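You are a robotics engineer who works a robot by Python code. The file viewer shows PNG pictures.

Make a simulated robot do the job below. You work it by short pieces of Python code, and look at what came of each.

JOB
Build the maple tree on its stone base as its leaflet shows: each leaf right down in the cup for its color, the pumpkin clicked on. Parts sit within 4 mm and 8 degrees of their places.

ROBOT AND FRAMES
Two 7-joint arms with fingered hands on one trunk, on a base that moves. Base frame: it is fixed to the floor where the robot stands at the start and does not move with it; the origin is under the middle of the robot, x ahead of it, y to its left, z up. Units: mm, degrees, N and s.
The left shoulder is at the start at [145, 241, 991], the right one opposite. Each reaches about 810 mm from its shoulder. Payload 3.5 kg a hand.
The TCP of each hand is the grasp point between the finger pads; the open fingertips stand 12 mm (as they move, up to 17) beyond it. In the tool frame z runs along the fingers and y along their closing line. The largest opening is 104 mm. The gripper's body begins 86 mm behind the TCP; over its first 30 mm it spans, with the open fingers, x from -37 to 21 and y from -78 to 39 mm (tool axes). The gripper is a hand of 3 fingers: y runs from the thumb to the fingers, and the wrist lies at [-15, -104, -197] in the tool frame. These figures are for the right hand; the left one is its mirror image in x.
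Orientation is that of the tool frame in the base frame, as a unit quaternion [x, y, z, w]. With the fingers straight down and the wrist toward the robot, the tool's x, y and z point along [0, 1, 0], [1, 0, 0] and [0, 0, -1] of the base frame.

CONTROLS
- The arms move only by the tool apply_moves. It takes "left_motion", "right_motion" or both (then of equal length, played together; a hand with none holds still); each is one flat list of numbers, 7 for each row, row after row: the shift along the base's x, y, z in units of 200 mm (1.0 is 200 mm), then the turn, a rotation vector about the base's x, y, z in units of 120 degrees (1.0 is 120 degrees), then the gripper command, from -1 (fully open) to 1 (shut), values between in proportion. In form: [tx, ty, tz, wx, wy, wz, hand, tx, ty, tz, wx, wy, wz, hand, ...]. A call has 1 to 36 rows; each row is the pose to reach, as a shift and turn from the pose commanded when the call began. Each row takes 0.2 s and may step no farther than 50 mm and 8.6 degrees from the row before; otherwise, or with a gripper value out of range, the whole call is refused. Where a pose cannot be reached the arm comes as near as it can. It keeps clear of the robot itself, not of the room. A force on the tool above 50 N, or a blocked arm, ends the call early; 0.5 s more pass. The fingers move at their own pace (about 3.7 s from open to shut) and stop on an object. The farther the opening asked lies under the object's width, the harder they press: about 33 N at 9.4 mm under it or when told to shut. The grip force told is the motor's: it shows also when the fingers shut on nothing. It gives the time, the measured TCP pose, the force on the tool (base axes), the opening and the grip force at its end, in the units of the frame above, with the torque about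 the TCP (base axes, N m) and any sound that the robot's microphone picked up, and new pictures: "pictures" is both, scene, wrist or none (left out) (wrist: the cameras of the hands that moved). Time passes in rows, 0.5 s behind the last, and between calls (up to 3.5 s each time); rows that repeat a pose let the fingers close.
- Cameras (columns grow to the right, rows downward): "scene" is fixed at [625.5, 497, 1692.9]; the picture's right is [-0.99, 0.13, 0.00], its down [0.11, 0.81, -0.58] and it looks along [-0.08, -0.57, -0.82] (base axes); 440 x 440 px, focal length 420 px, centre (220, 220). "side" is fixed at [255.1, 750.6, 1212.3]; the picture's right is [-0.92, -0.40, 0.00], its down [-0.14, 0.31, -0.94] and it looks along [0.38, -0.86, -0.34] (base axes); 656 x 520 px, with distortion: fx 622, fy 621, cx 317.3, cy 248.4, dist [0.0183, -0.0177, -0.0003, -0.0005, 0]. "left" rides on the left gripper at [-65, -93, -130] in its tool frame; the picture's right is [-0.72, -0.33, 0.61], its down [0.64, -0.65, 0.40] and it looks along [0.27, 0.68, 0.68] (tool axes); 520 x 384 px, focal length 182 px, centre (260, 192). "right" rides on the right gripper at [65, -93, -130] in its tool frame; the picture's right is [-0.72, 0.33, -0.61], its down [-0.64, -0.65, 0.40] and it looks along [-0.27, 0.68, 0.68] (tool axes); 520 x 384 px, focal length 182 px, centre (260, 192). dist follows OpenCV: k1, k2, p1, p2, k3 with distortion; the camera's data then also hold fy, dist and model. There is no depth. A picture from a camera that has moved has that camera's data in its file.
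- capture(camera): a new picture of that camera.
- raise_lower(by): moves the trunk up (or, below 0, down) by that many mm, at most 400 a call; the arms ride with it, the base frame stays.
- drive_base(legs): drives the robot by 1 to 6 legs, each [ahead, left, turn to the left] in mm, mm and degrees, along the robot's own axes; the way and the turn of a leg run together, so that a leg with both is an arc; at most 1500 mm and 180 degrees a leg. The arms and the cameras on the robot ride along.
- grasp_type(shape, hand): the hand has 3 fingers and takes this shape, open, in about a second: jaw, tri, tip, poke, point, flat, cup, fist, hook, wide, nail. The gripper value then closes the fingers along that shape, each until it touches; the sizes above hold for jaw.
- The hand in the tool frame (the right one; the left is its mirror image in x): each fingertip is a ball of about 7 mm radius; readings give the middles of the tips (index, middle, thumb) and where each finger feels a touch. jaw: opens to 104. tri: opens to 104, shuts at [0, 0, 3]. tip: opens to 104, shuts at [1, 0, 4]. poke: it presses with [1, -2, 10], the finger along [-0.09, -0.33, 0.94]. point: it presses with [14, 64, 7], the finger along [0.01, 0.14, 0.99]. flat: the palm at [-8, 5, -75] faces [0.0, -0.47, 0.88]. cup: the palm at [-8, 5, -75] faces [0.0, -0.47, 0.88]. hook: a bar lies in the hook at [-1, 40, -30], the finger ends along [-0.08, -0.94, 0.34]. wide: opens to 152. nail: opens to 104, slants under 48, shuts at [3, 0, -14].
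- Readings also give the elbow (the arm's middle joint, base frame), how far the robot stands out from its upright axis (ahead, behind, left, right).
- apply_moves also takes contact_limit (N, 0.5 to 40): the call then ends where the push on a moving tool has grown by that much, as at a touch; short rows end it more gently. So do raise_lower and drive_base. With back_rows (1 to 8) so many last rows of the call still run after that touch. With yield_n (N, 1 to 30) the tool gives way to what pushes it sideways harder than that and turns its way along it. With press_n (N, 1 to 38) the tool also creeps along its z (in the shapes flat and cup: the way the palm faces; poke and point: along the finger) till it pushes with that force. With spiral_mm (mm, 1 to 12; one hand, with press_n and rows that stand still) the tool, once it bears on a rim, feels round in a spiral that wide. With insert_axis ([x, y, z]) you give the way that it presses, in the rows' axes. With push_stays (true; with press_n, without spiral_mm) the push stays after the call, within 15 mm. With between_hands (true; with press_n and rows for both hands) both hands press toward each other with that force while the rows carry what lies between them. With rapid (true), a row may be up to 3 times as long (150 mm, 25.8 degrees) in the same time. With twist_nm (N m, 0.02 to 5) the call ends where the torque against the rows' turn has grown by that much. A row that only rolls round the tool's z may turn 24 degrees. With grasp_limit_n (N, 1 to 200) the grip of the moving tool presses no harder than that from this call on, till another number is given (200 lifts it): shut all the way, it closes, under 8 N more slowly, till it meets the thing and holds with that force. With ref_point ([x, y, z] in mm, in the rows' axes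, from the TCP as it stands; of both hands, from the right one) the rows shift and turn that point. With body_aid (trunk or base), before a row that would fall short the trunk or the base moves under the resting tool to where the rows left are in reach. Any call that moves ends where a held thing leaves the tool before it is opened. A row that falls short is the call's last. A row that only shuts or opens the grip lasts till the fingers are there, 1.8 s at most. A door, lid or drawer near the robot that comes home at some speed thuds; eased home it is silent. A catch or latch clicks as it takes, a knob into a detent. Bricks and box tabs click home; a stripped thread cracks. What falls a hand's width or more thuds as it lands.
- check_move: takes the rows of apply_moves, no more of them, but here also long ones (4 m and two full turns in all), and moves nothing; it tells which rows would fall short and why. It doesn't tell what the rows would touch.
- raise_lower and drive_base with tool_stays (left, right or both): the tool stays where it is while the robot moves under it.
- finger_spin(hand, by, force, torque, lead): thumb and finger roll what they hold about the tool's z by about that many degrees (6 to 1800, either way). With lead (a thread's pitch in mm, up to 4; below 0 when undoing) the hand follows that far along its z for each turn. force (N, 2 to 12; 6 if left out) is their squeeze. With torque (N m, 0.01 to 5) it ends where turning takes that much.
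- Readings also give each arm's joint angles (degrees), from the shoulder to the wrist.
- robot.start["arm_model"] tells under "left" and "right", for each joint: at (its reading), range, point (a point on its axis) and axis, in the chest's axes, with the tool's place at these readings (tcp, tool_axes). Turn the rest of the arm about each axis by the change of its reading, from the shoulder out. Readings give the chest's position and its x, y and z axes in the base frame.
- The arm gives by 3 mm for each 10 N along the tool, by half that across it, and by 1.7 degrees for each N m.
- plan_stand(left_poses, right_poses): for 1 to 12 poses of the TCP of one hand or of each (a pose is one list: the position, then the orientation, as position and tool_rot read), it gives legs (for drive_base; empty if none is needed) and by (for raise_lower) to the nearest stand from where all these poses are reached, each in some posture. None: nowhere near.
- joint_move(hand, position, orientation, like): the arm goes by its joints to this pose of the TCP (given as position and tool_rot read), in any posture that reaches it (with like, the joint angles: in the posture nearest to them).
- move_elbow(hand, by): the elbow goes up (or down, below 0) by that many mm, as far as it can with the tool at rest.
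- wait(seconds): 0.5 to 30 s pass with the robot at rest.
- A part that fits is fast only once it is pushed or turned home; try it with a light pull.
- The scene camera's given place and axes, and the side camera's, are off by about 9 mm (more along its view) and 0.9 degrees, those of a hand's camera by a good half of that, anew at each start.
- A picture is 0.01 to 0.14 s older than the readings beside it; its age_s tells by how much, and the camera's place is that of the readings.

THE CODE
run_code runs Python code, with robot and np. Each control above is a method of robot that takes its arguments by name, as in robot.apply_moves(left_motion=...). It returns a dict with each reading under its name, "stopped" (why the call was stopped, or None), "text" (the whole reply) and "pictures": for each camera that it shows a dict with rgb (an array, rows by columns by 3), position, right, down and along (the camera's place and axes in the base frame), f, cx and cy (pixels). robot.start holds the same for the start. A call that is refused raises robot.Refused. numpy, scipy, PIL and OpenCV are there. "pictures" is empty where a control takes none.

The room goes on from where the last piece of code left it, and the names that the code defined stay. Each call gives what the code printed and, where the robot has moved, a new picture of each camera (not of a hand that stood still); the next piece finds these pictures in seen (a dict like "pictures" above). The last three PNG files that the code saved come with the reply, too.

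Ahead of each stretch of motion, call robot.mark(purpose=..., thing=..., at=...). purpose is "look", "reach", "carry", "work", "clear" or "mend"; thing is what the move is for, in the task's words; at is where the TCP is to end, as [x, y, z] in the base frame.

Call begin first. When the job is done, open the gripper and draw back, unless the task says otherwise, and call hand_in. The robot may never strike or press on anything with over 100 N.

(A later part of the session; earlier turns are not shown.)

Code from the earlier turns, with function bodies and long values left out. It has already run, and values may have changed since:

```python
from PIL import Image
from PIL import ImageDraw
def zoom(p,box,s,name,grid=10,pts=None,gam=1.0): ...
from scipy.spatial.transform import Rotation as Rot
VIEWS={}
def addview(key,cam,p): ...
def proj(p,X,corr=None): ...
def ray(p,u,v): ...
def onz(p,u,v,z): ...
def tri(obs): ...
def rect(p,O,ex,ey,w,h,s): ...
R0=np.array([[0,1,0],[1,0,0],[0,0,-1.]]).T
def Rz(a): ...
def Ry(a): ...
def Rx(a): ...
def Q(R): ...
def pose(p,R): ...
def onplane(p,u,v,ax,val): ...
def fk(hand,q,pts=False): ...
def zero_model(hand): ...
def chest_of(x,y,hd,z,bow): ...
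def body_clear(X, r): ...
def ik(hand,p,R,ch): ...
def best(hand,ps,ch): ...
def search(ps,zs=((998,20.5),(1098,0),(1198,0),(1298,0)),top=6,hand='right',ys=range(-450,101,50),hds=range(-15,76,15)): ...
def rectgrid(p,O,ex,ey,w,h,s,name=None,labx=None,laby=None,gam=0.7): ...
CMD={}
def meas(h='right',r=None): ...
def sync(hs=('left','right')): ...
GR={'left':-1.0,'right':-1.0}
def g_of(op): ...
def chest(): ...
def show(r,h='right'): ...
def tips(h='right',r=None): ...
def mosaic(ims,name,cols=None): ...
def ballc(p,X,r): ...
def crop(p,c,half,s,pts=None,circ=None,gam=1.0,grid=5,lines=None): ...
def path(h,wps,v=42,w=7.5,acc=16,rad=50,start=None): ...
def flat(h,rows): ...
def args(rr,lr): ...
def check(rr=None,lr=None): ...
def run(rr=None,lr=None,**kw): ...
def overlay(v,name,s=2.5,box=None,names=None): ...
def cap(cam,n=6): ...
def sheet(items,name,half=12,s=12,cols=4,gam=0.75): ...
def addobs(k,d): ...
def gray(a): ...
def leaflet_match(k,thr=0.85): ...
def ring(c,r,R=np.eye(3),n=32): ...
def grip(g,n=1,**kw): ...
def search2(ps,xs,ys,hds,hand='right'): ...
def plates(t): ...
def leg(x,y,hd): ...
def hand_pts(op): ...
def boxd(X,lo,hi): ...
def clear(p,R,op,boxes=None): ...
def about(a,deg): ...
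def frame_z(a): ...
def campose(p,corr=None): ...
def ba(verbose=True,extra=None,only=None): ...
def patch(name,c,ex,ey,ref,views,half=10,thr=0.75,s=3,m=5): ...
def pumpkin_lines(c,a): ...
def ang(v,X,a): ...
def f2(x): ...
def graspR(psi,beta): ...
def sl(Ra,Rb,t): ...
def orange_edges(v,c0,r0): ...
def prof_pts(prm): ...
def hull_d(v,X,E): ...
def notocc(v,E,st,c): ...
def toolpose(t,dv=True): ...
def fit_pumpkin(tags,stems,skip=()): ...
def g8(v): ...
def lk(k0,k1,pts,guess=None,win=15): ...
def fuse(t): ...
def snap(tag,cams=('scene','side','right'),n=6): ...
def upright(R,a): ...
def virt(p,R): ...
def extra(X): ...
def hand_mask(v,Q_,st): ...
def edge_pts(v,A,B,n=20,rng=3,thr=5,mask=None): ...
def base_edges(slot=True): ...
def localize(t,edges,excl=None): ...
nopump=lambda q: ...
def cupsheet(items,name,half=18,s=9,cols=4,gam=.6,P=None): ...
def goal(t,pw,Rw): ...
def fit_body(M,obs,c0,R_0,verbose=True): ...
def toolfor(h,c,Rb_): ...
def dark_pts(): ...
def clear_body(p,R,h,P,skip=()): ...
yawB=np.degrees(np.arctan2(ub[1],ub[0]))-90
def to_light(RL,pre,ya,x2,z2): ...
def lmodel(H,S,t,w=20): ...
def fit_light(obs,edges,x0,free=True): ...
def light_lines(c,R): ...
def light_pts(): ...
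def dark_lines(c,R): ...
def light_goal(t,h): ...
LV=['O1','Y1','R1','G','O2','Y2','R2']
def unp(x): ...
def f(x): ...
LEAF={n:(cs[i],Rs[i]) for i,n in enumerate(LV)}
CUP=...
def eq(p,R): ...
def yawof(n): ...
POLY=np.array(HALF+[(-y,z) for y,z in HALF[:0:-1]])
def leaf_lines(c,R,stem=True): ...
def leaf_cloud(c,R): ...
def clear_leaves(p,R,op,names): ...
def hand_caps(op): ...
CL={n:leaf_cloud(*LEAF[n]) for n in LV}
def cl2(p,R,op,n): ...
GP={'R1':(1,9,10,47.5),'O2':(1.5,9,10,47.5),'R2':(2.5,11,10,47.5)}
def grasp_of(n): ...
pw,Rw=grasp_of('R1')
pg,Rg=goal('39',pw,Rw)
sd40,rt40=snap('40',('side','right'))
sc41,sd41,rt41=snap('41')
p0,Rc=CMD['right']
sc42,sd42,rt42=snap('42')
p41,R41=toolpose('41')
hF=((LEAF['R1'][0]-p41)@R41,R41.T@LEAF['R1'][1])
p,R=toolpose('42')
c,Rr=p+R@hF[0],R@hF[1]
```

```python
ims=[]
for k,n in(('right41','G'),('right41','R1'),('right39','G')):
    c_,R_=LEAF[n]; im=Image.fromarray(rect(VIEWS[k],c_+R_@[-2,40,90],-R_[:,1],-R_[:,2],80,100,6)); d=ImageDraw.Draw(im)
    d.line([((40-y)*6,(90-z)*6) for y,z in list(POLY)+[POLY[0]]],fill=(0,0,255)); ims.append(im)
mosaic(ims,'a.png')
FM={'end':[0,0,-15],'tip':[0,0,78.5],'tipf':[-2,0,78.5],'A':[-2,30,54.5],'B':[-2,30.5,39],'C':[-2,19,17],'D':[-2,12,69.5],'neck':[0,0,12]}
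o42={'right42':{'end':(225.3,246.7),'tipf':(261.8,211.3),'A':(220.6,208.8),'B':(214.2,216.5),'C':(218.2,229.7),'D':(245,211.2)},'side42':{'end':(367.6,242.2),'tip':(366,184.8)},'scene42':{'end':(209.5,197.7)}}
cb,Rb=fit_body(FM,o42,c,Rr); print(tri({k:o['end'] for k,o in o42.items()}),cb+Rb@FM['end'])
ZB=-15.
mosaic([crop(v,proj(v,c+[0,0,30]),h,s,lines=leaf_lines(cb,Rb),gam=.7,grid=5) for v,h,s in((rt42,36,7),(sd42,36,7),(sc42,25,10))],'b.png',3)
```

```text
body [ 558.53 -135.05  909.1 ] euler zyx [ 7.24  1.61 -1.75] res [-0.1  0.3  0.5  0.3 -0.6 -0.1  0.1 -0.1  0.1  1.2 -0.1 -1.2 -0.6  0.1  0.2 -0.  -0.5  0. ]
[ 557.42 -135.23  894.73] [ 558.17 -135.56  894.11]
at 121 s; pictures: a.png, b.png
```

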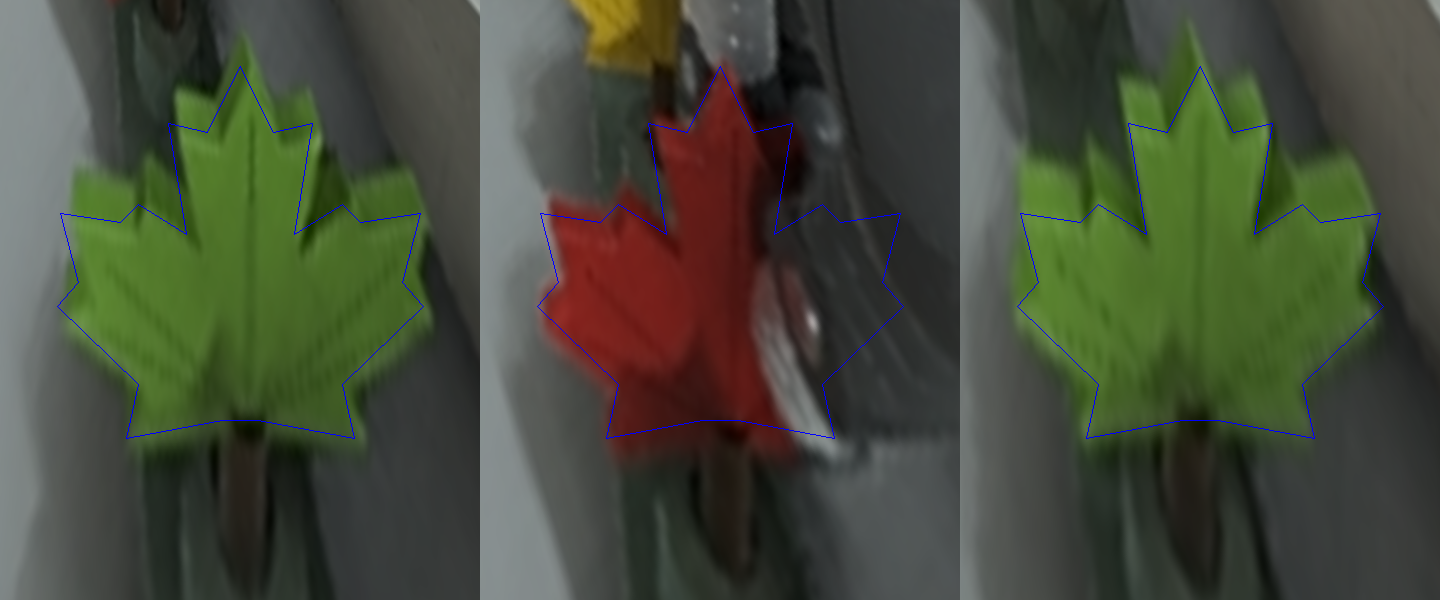

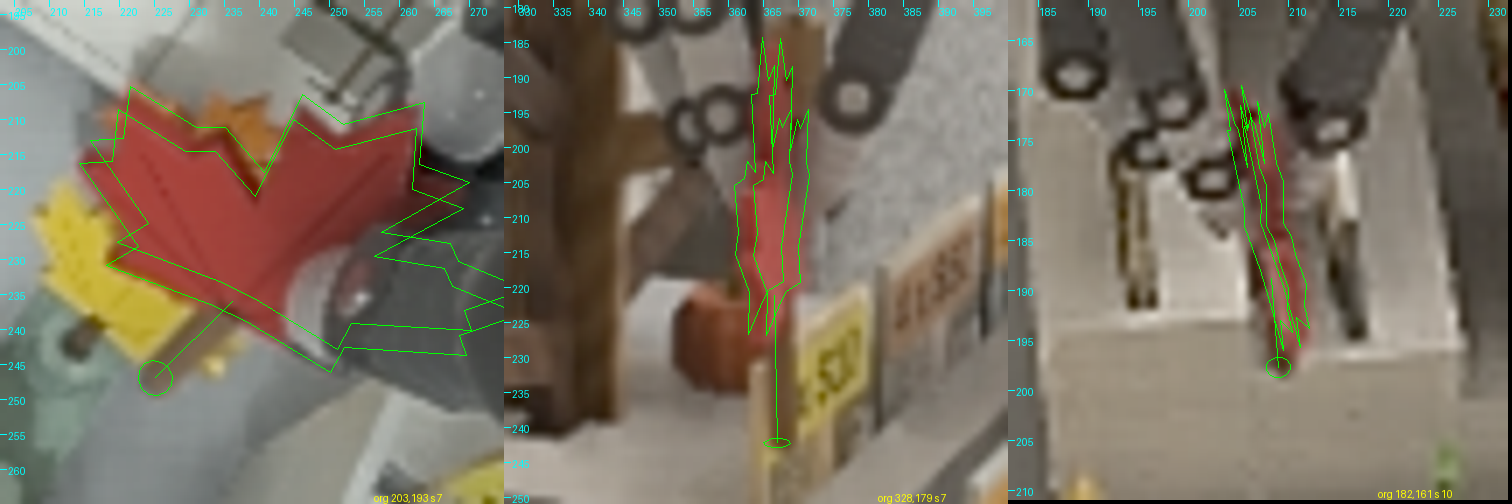

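```python
print(VIEWS['side42'].keys())
for k,nm in (('scene42','a.png'),('side42','b.png'),('right42','c.png')):
    im=Image.fromarray(np.clip(VIEWS[k]['rgb'],0,255).astype(np.uint8)); im.resize((im.width*2,im.height*2),Image.BICUBIC).save(nm)
p,R=toolpose('42'); hF=((cb-p)@R,R.T@Rb); print(p,hF)
print(POLY,ZB,FM)
```

```text
dict_keys(['position', 'right', 'down', 'along', 'f', 'cx', 'cy', 'fy', 'dist', 'model', 'age_s', 'rgb', 'cam', '_R'])
[ 562.06 -143.35  957.28] (array([ 0.74, -3.35, 48.9 ]), array([[ 0.1 ,  0.98,  0.19],
       [ 0.99, -0.1 ,  0.03],
       [ 0.04,  0.19, -0.98]]))
[[  0.   79. ]
 [  5.5  68. ]
 [ 12.   69.5]
 [  9.   51. ]
 [ 17.   56. ]
 [ 20.   53. ]
 [ 30.   54.5]
 [ 27.   43. ]
 [ 30.5  39. ]
 [ 17.   26. ]
 [ 19.   17. ]
 [  3.   20. ]
 [ -3.   20. ]
 [-19.   17. ]
 [-17.   26. ]
 [-30.5  39. ]
 [-27.   43. ]
 [-30.   54.5]
 [-20.   53. ]
 [-17.   56. ]
 [ -9.   51. ]
 [-12.   69.5]
 [ -5.5  68. ]] -15.0 {'end': [0, 0, -15], 'tip': [0, 0, 78.5], 'tipf': [-2, 0, 78.5], 'A': [-2, 30, 54.5], 'B': [-2, 30.5, 39], 'C': [-2, 19, 17], 'D': [-2, 12, 69.5], 'neck': [0, 0, 12]}
at 121 s; pictures: a.png, b.png, c.png
```

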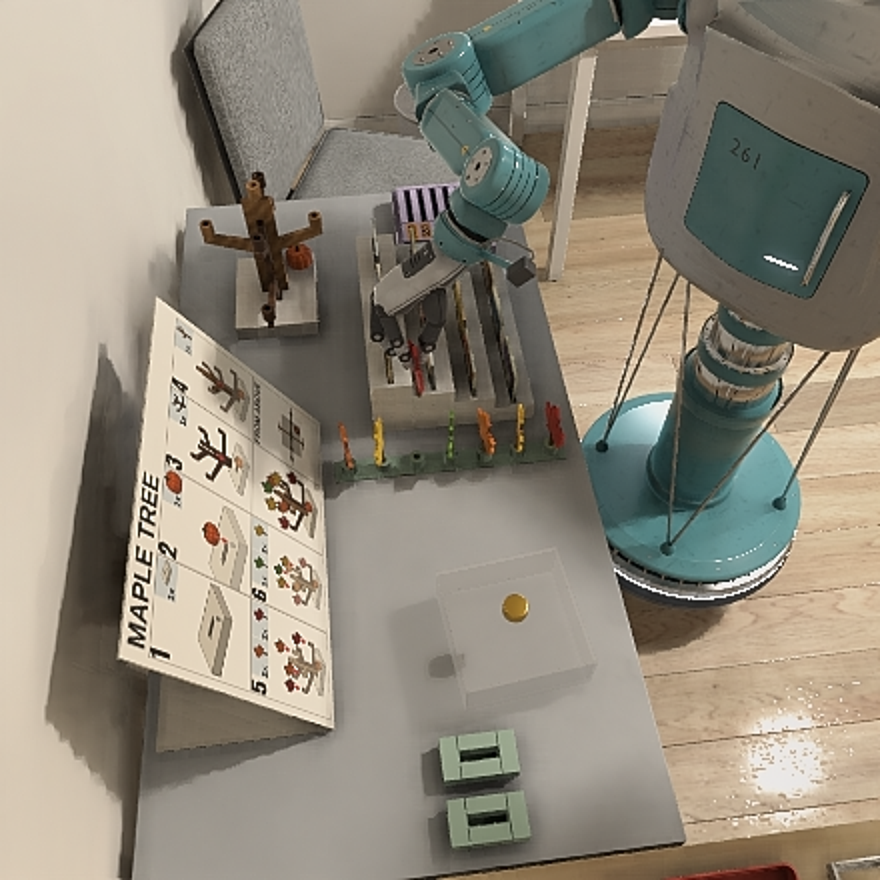

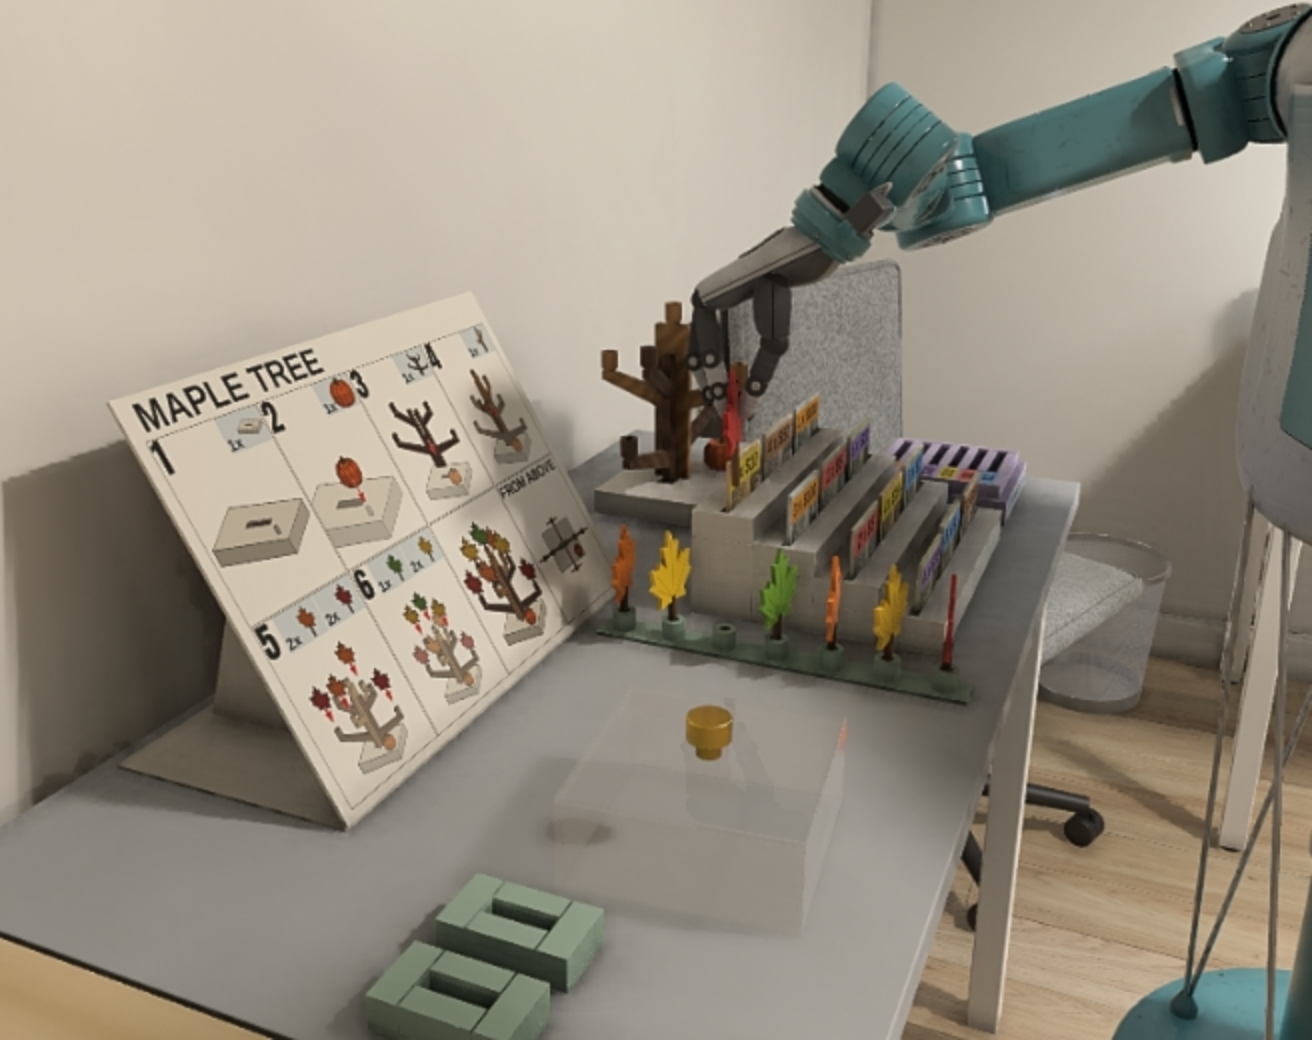

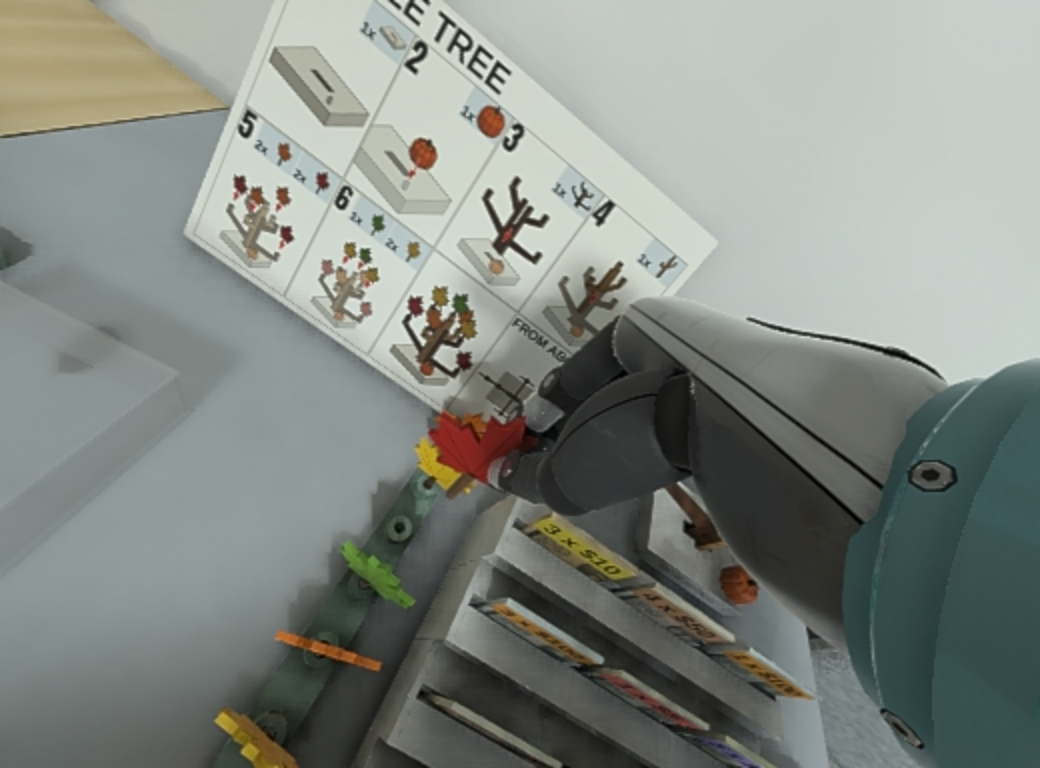

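```python
RT=Rz(yawB)
# use the triangulated stem end to refine the pitch a little
Rb2=Ry(0.4)@Rb; cb2=cb+[-0.35,0.15,0.2]
p,R=toolpose('42'); hF=((cb2-p)@R,R.T@Rb2)
pH,RH=toolfor(hF,CUP['rL']+[0,0,15+6],RT); print(pH,Rot.from_matrix(RH@R0.T).as_euler('ZYX',degrees=True))
pD,_=toolfor(hF,CUP['rL']+[0,0,-3],RT)
for pp in (pH,pD): print(clear(pp,RH,4),clear(pp,RH,16))
pc,Rc_=goal('42',pH,RH)
rows=path('right',[((650,-290,972),sl(CMD['right'][1],Rc_,.6),None),(pc+[0,4,35],Rc_,None),(pc,Rc_,None)],v=36,acc=12,rad=[60,25])
for q in rows: print(q[0].round(0),clear(q[0],q[1],4)[0],clear_body(q[0],q[1],hF,np.array([[0,0,-15],[0,30,45],[0,-30,45],[0,19,17],[0,-19,17]],float)))
check(rows)
```

```text
[ 741.37 -357.57  922.88] [-6.75 -1.83 10.89]
[(9.8, 'dtop', 3), (48.1, 'ltop', 10), (54.7, 'dlow', 3)] [(11.3, 'dtop', 3), (48.1, 'ltop', 10), (55.2, 'dlow', 3)]
[(9.8, 'dtop', 3), (30.7, 'dlow', 3), (39.2, 'ltop', 10)] [(11.3, 'dtop', 3), (31.4, 'dlow', 3), (39.2, 'ltop', 10)]
[ 566. -148.  958.] (68.8, 'note3', 3) (40.2, 'leaves')
[ 575. -163.  960.] (63.2, 'note3', 3) (39.3, 'note3')
[ 589. -187.  962.] (61.6, 'note3', 3) (16.0, 'note3')
[ 607. -217.  965.] (66.9, 'note3', 6) (14.5, 'note3')
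[ 624. -247.  968.] (73.6, 'note3', 6) (31.1, 'note3')
[ 645. -274.  969.] (83.4, 'note3', 6) (50.8, 'note3')
[ 668. -299.  968.] (84.0, 'dtop', 4) (72.6, 'step3')
[ 695. -321.  965.] (56.4, 'dtop', 4) (57.1, 'dtop')
[ 724. -340.  961.] (32.2, 'dtop', 3) (28.5, 'dtop')
[ 741. -353.  946.] (14.7, 'dtop', 3) (8.3, 'dtop')
[ 742. -356.  929.] (11.6, 'dtop', 3) (4.6, 'dtop')
[ 742. -356.  923.] (11.0, 'dtop', 3) (-0.5, 'dlow')
rows 12 every row is in reach
right fingertips at the last pose, as now bent (base frame): [[748.0, -351.0, 920.0], [747.0, -369.0, 917.0], [733.0, -356.0, 920.0]]
at 121 s; pictures: scene, side
```

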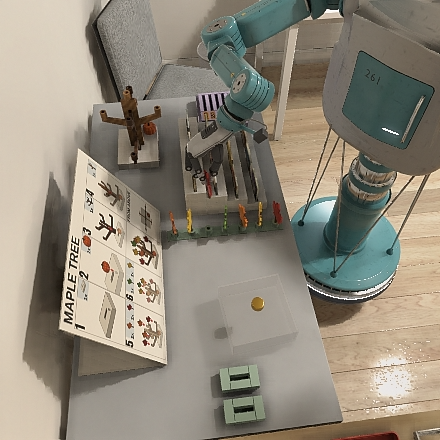

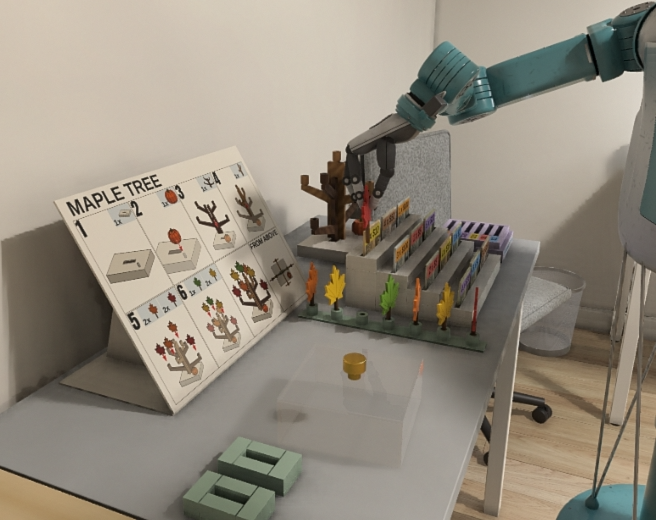

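```python
robot.mark(purpose='carry',thing='red leaf',at=[float(x) for x in pD.round(0)])
r=run(rows)
snap('43')
def held(tag,h=None):
    h=h or hF; p,R=toolpose(tag); return p+R@h[0],R@h[1]
def leafsheet(tag,c,R,cup=None,name='a.png',ctr=None):
    ims=[]
    for cam,half,s in(('right',36,9),('side',36,9),('scene',27,12)):
        v=VIEWS[cam+tag]; q=proj(v,c+R@[0,0,22] if ctr is None else ctr)
        L=leaf_lines(c,R)+([ring(CUP[cup],8.5),ring(CUP[cup],5)] if cup else [])
        ims.append(crop(v,q,half,s,gam=.7))
        ims.append(crop(v,q,half,s,gam=.7,lines=L))
    mosaic(ims[0::2]+ims[1::2],name,3)
c,Rl=held('43'); print(c,Rot.from_matrix(Rl).as_euler('ZYX',degrees=True))
leafsheet('43',c,Rl,'rL')
```

```text
t 124.1 stopped None 
  right [ 742.7 -357.6  923.8] rot [10.8  -2.68 -6.9 ] F [0.5, -0.6, -0.2] M [0.01, 0.02, 0.02] open 0.0 grip 7.7
  q [63.6, 59.5, -57.7, 89.4, 39.6, -68.9, 76.6] elbow [463.5, -622.4, 1107.9] tips [[6.0, 5.0, 5.5], [-11.5, 7.1, 3.7], [0.2, -9.4, 3.3]]
   right_touch : [[5.1, 1.1, 3.5], [-12.0, 2.3, 3.5], [-0.3, -2.5, 2.6]]
   right joints allow a turn about the tool's z of : [90.0, -110.0]
  err right [ 0.89 -1.2   0.55]
[ 741.46 -348.45  875.87] [-1.18  0.01 -0.01]
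at 124 s; pictures: scene, right, side, a.png
```

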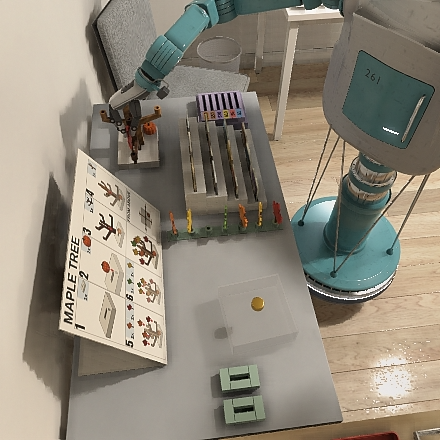

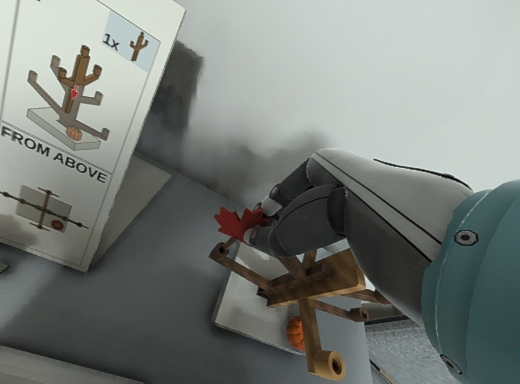

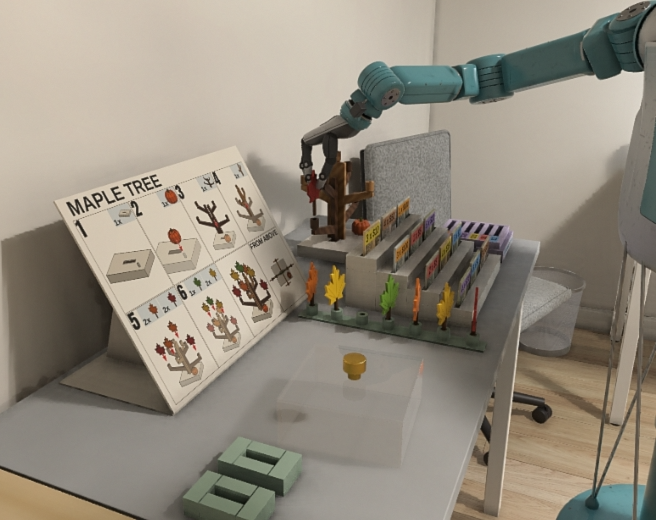

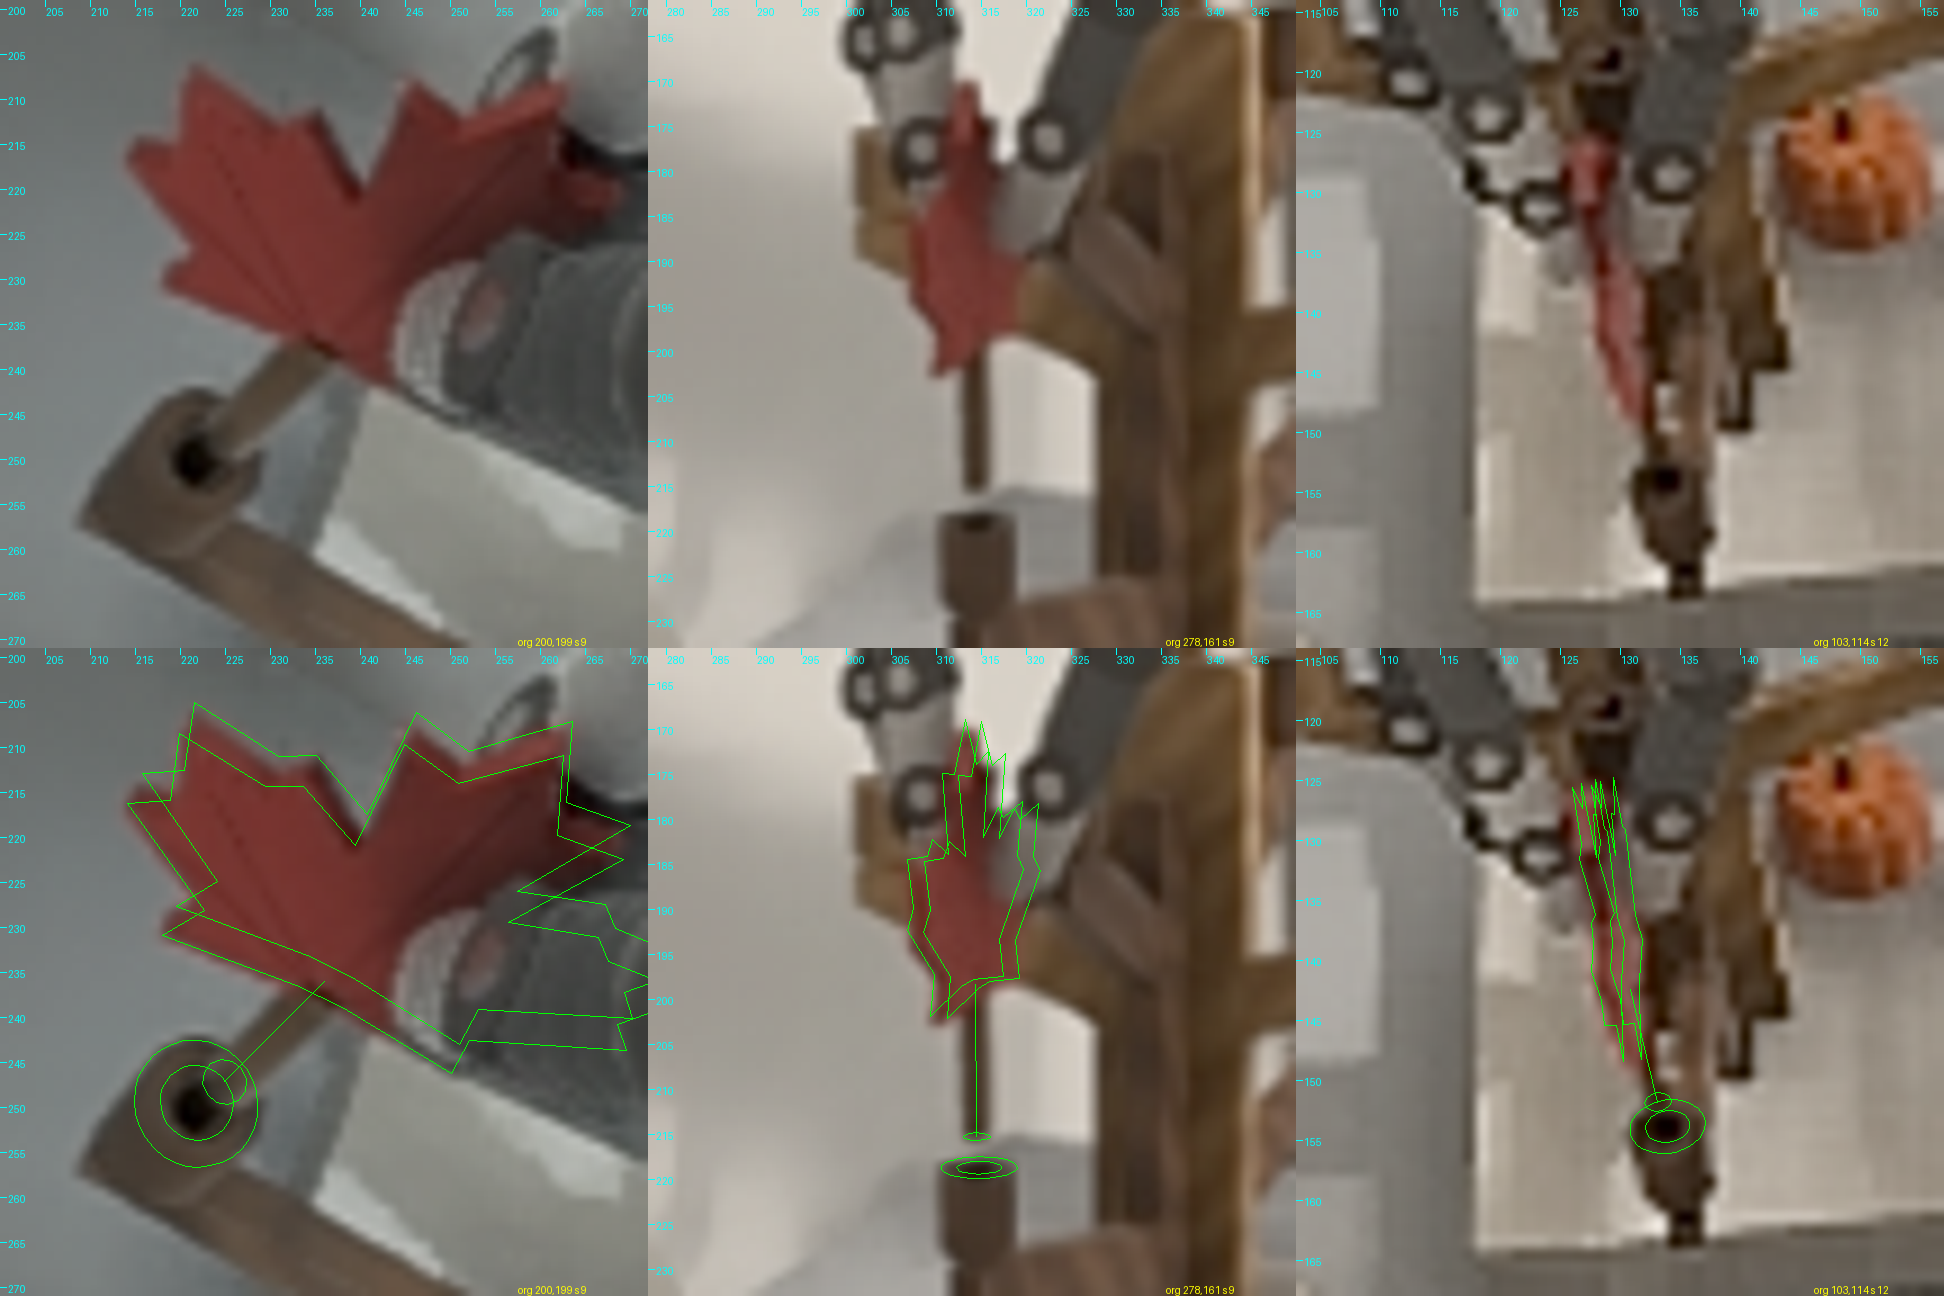

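```python
def tipsheet(tag,cup,c,R,name='a.png'):
    ims=[];e=c+R@[0,0,-15]
    for cam,half,s in(('right',14,22),('side',14,22),('scene',11,28)):
        v=VIEWS[cam+tag]; q=proj(v,(e+CUP[cup])/2)
        print(cam,'cup',proj(v,CUP[cup]).round(1),'end',proj(v,e).round(1))
        ims.append(crop(v,q,half,s,gam=.55,grid=2))
        ims.append(crop(v,q,half,s,gam=.55,grid=2,lines=[ring(e,3,R,16),ring(c+R@[0,0,8],3,R,16),ring(CUP[cup],8.5),ring(CUP[cup],5)]))
    mosaic(ims[0::2]+ims[1::2],name,3)
tipsheet('43','rL',c,Rl)
```

```text
right cup [221.9 249.5] end [225.  247.2]
side cup [314.8 218.7] end [314.5 215.3]
scene cup [134.  153.9] end [133.2 151.8]
at 124 s; pictures: a.png
```

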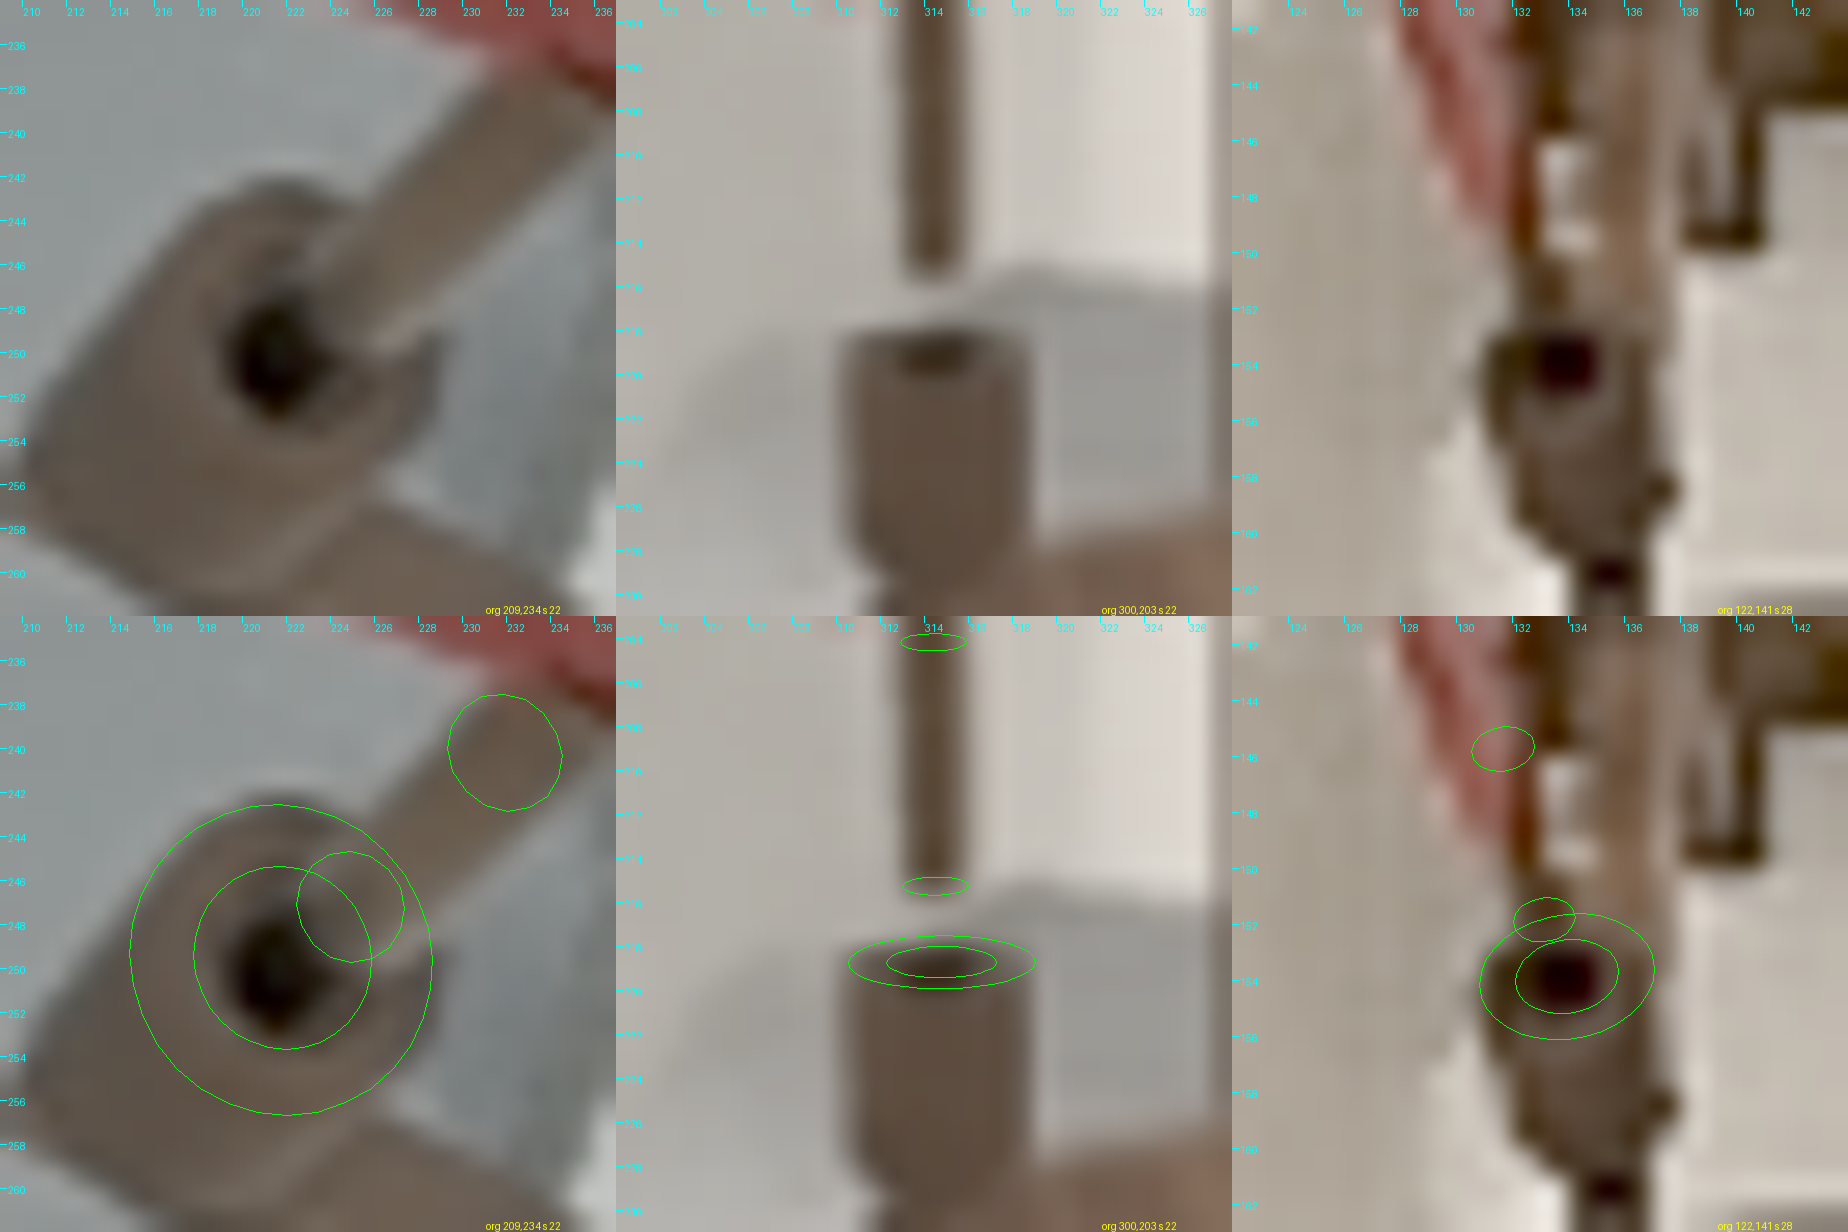

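```python
e_=tri({'right43':(225.1,247.1),'side43':(314.45,215.3)}); c_=tri({'right43':(222.0,249.2),'side43':(314.55,218.8)}); print(e_,c_,e_-c_)
def insert(dxy,gap,Rn=None,depth=21,lim=2.5):
    p,R=CMD['right']; Rn=R if Rn is None else Rn; d=np.array([dxy[0],dxy[1],0.])
    n=int(np.ceil((gap+depth-2.5)/3.5))
    rows=[(p+d+[0,0,-2.5],Rn,GR['right'])]+[(p+d+[0,0,-z],Rn,GR['right']) for z in np.linspace(2.5,gap+depth,n+1)[1:]]
    r=run(rows,contact_limit=lim); CMD['right']=(CMD['right'][0],Rn); return r
r=insert((-0.7,1.0),6.8)
print(r['text'][:600])
snap('44'); c,Rl=held('44'); print(c-CUP['rL'],Rot.from_matrix(Rl).as_euler('ZYX',degrees=True))
leafsheet('44',c,Rl,'rL')
```

```text
[ 741.69 -348.59  860.78] [ 740.92 -347.3   853.89] [ 0.77 -1.29  6.89]
t 126.2 stopped None 
  right [ 741.1 -355.9  895.9] rot [10.88 -2.6  -6.9 ] F [0.0, -0.3, 0.3] M [0.02, -0.01, 0.01] open 0.0 grip 8.0
  q [60.7, 58.3, -58.3, 87.8, 37.1, -66.0, 78.3] elbow [461.9, -622.3, 1098.5] tips [[6.0, 5.0, 5.5], [-10.6, 6.4, 4.4], [0.2, -9.4, 3.3]]
   right_touch : [[4.8, -0.2, 4.3], [-11.3, 1.6, 2.5], [0.6, -3.1, 3.8]]
   right joints allow a turn about the tool's z of : [90.0, -50.0]
  err right [-0.01 -0.5   0.45]
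t: 126.2
left_position: [112.6, 202.6, 1100.6]
left_tool_rot: [0.46, 0.888, 0.0, 0.001]
left_contact_force: [0.4, 0.0, 0.3]
left_moment: [0.0, -0.03, 0.01]
left_opening: 103.5
left_grip_force: 0.0
left_shape: jaw
left_fingertips: [[-6.1, 57.9, 2.2], [11.2, 59.7, 4.1], [-0.2, -59.0, 1.7]]
left_joint angles: [93.4, 92.8, -63.2, 127.8, 82.4, -77.5, 36.4]
left_elbow: [-245.9, 135.6, 1207.2]
right_position: [741.1, -355.9, 895.9]
right_tool_rot: [0.745, 0.66, 0.083, -0.051]
right_contact_force: [0.0, -0.3, 0.3]
right_moment: [0.02, -0.01, 0.01]
right_opening: 0.0
right_grip_force: 8.0
right_shape: 
[-0.22  1.62 -6.52] [-1.1  -0.04  0.11]
at 126 s; pictures: scene, right, side, a.png
```

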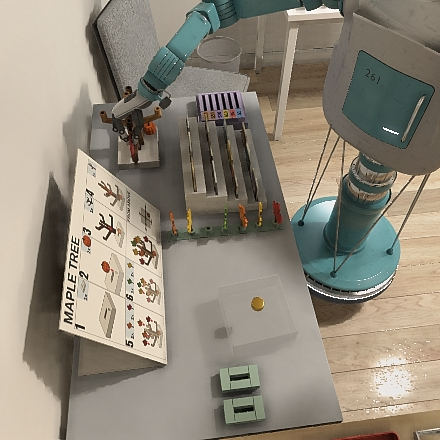

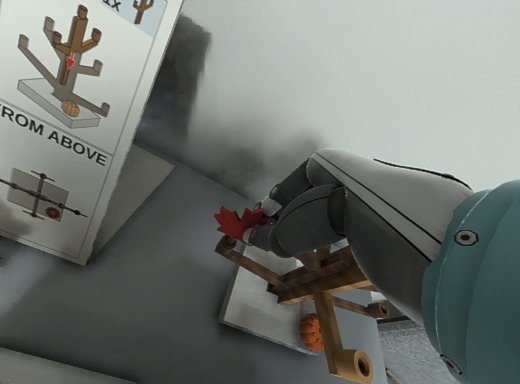

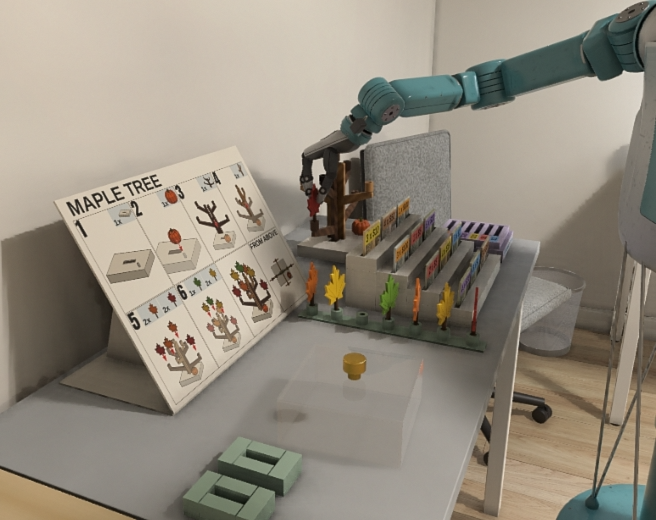

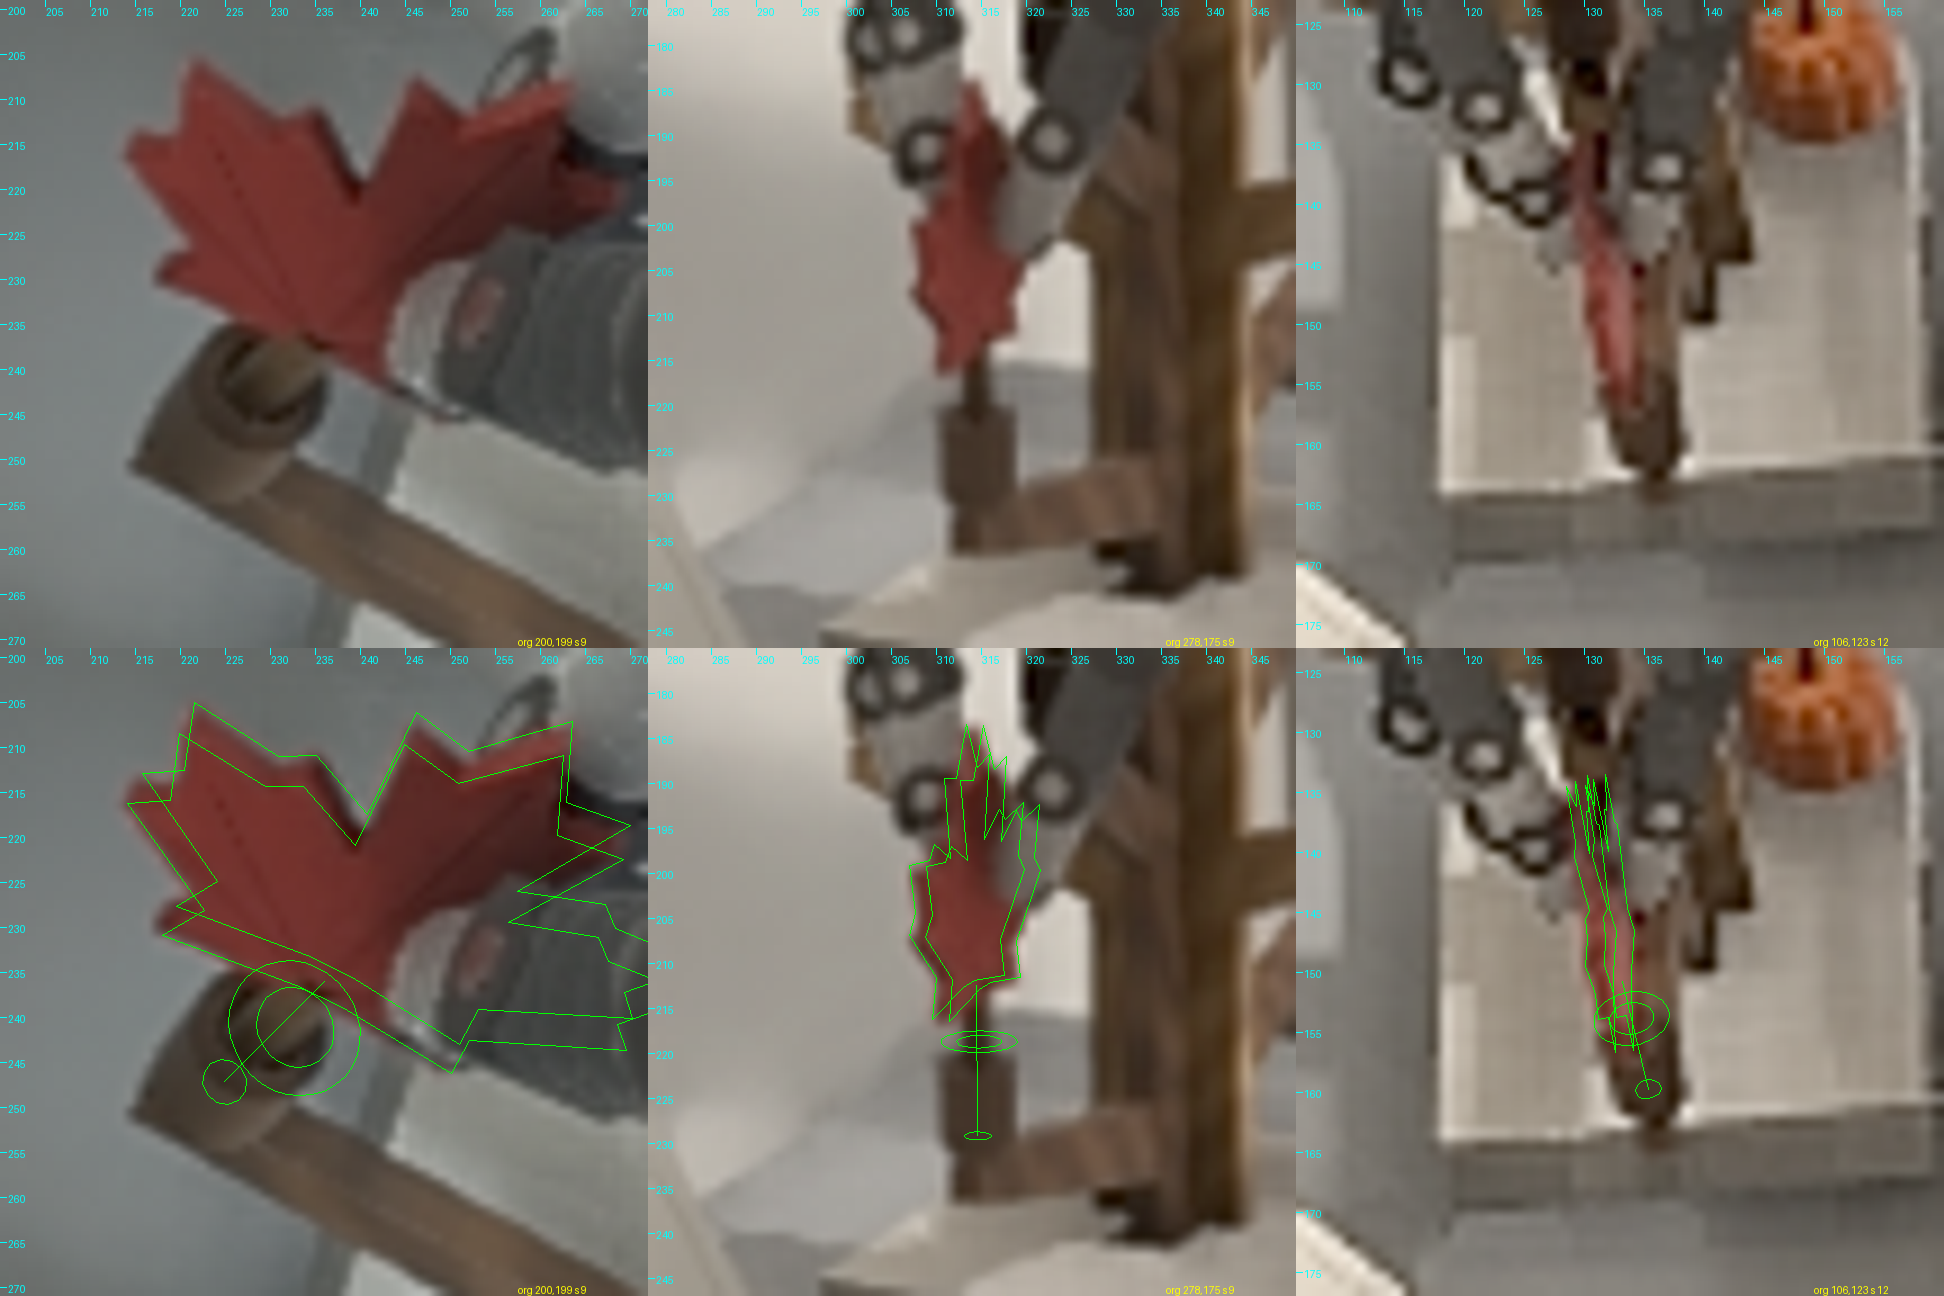

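```python
ims=[]
for t in('43','44'):
    ims.append(crop(VIEWS['side'+t],(340,205),(48,58),8,gam=.7,lines=[ring(CUP[k],8.5) for k in CUP]))
mosaic(ims,'a.png',2)
ims=[]
for t in('43','44'):
    ims.append(crop(VIEWS['right'+t],(305,305),(100,78),4.5,gam=.7,grid=10,lines=[ring(CUP[k],8.5) for k in CUP]))
mosaic(ims,'b.png',2)
```

```text
at 126 s; pictures: a.png, b.png
```

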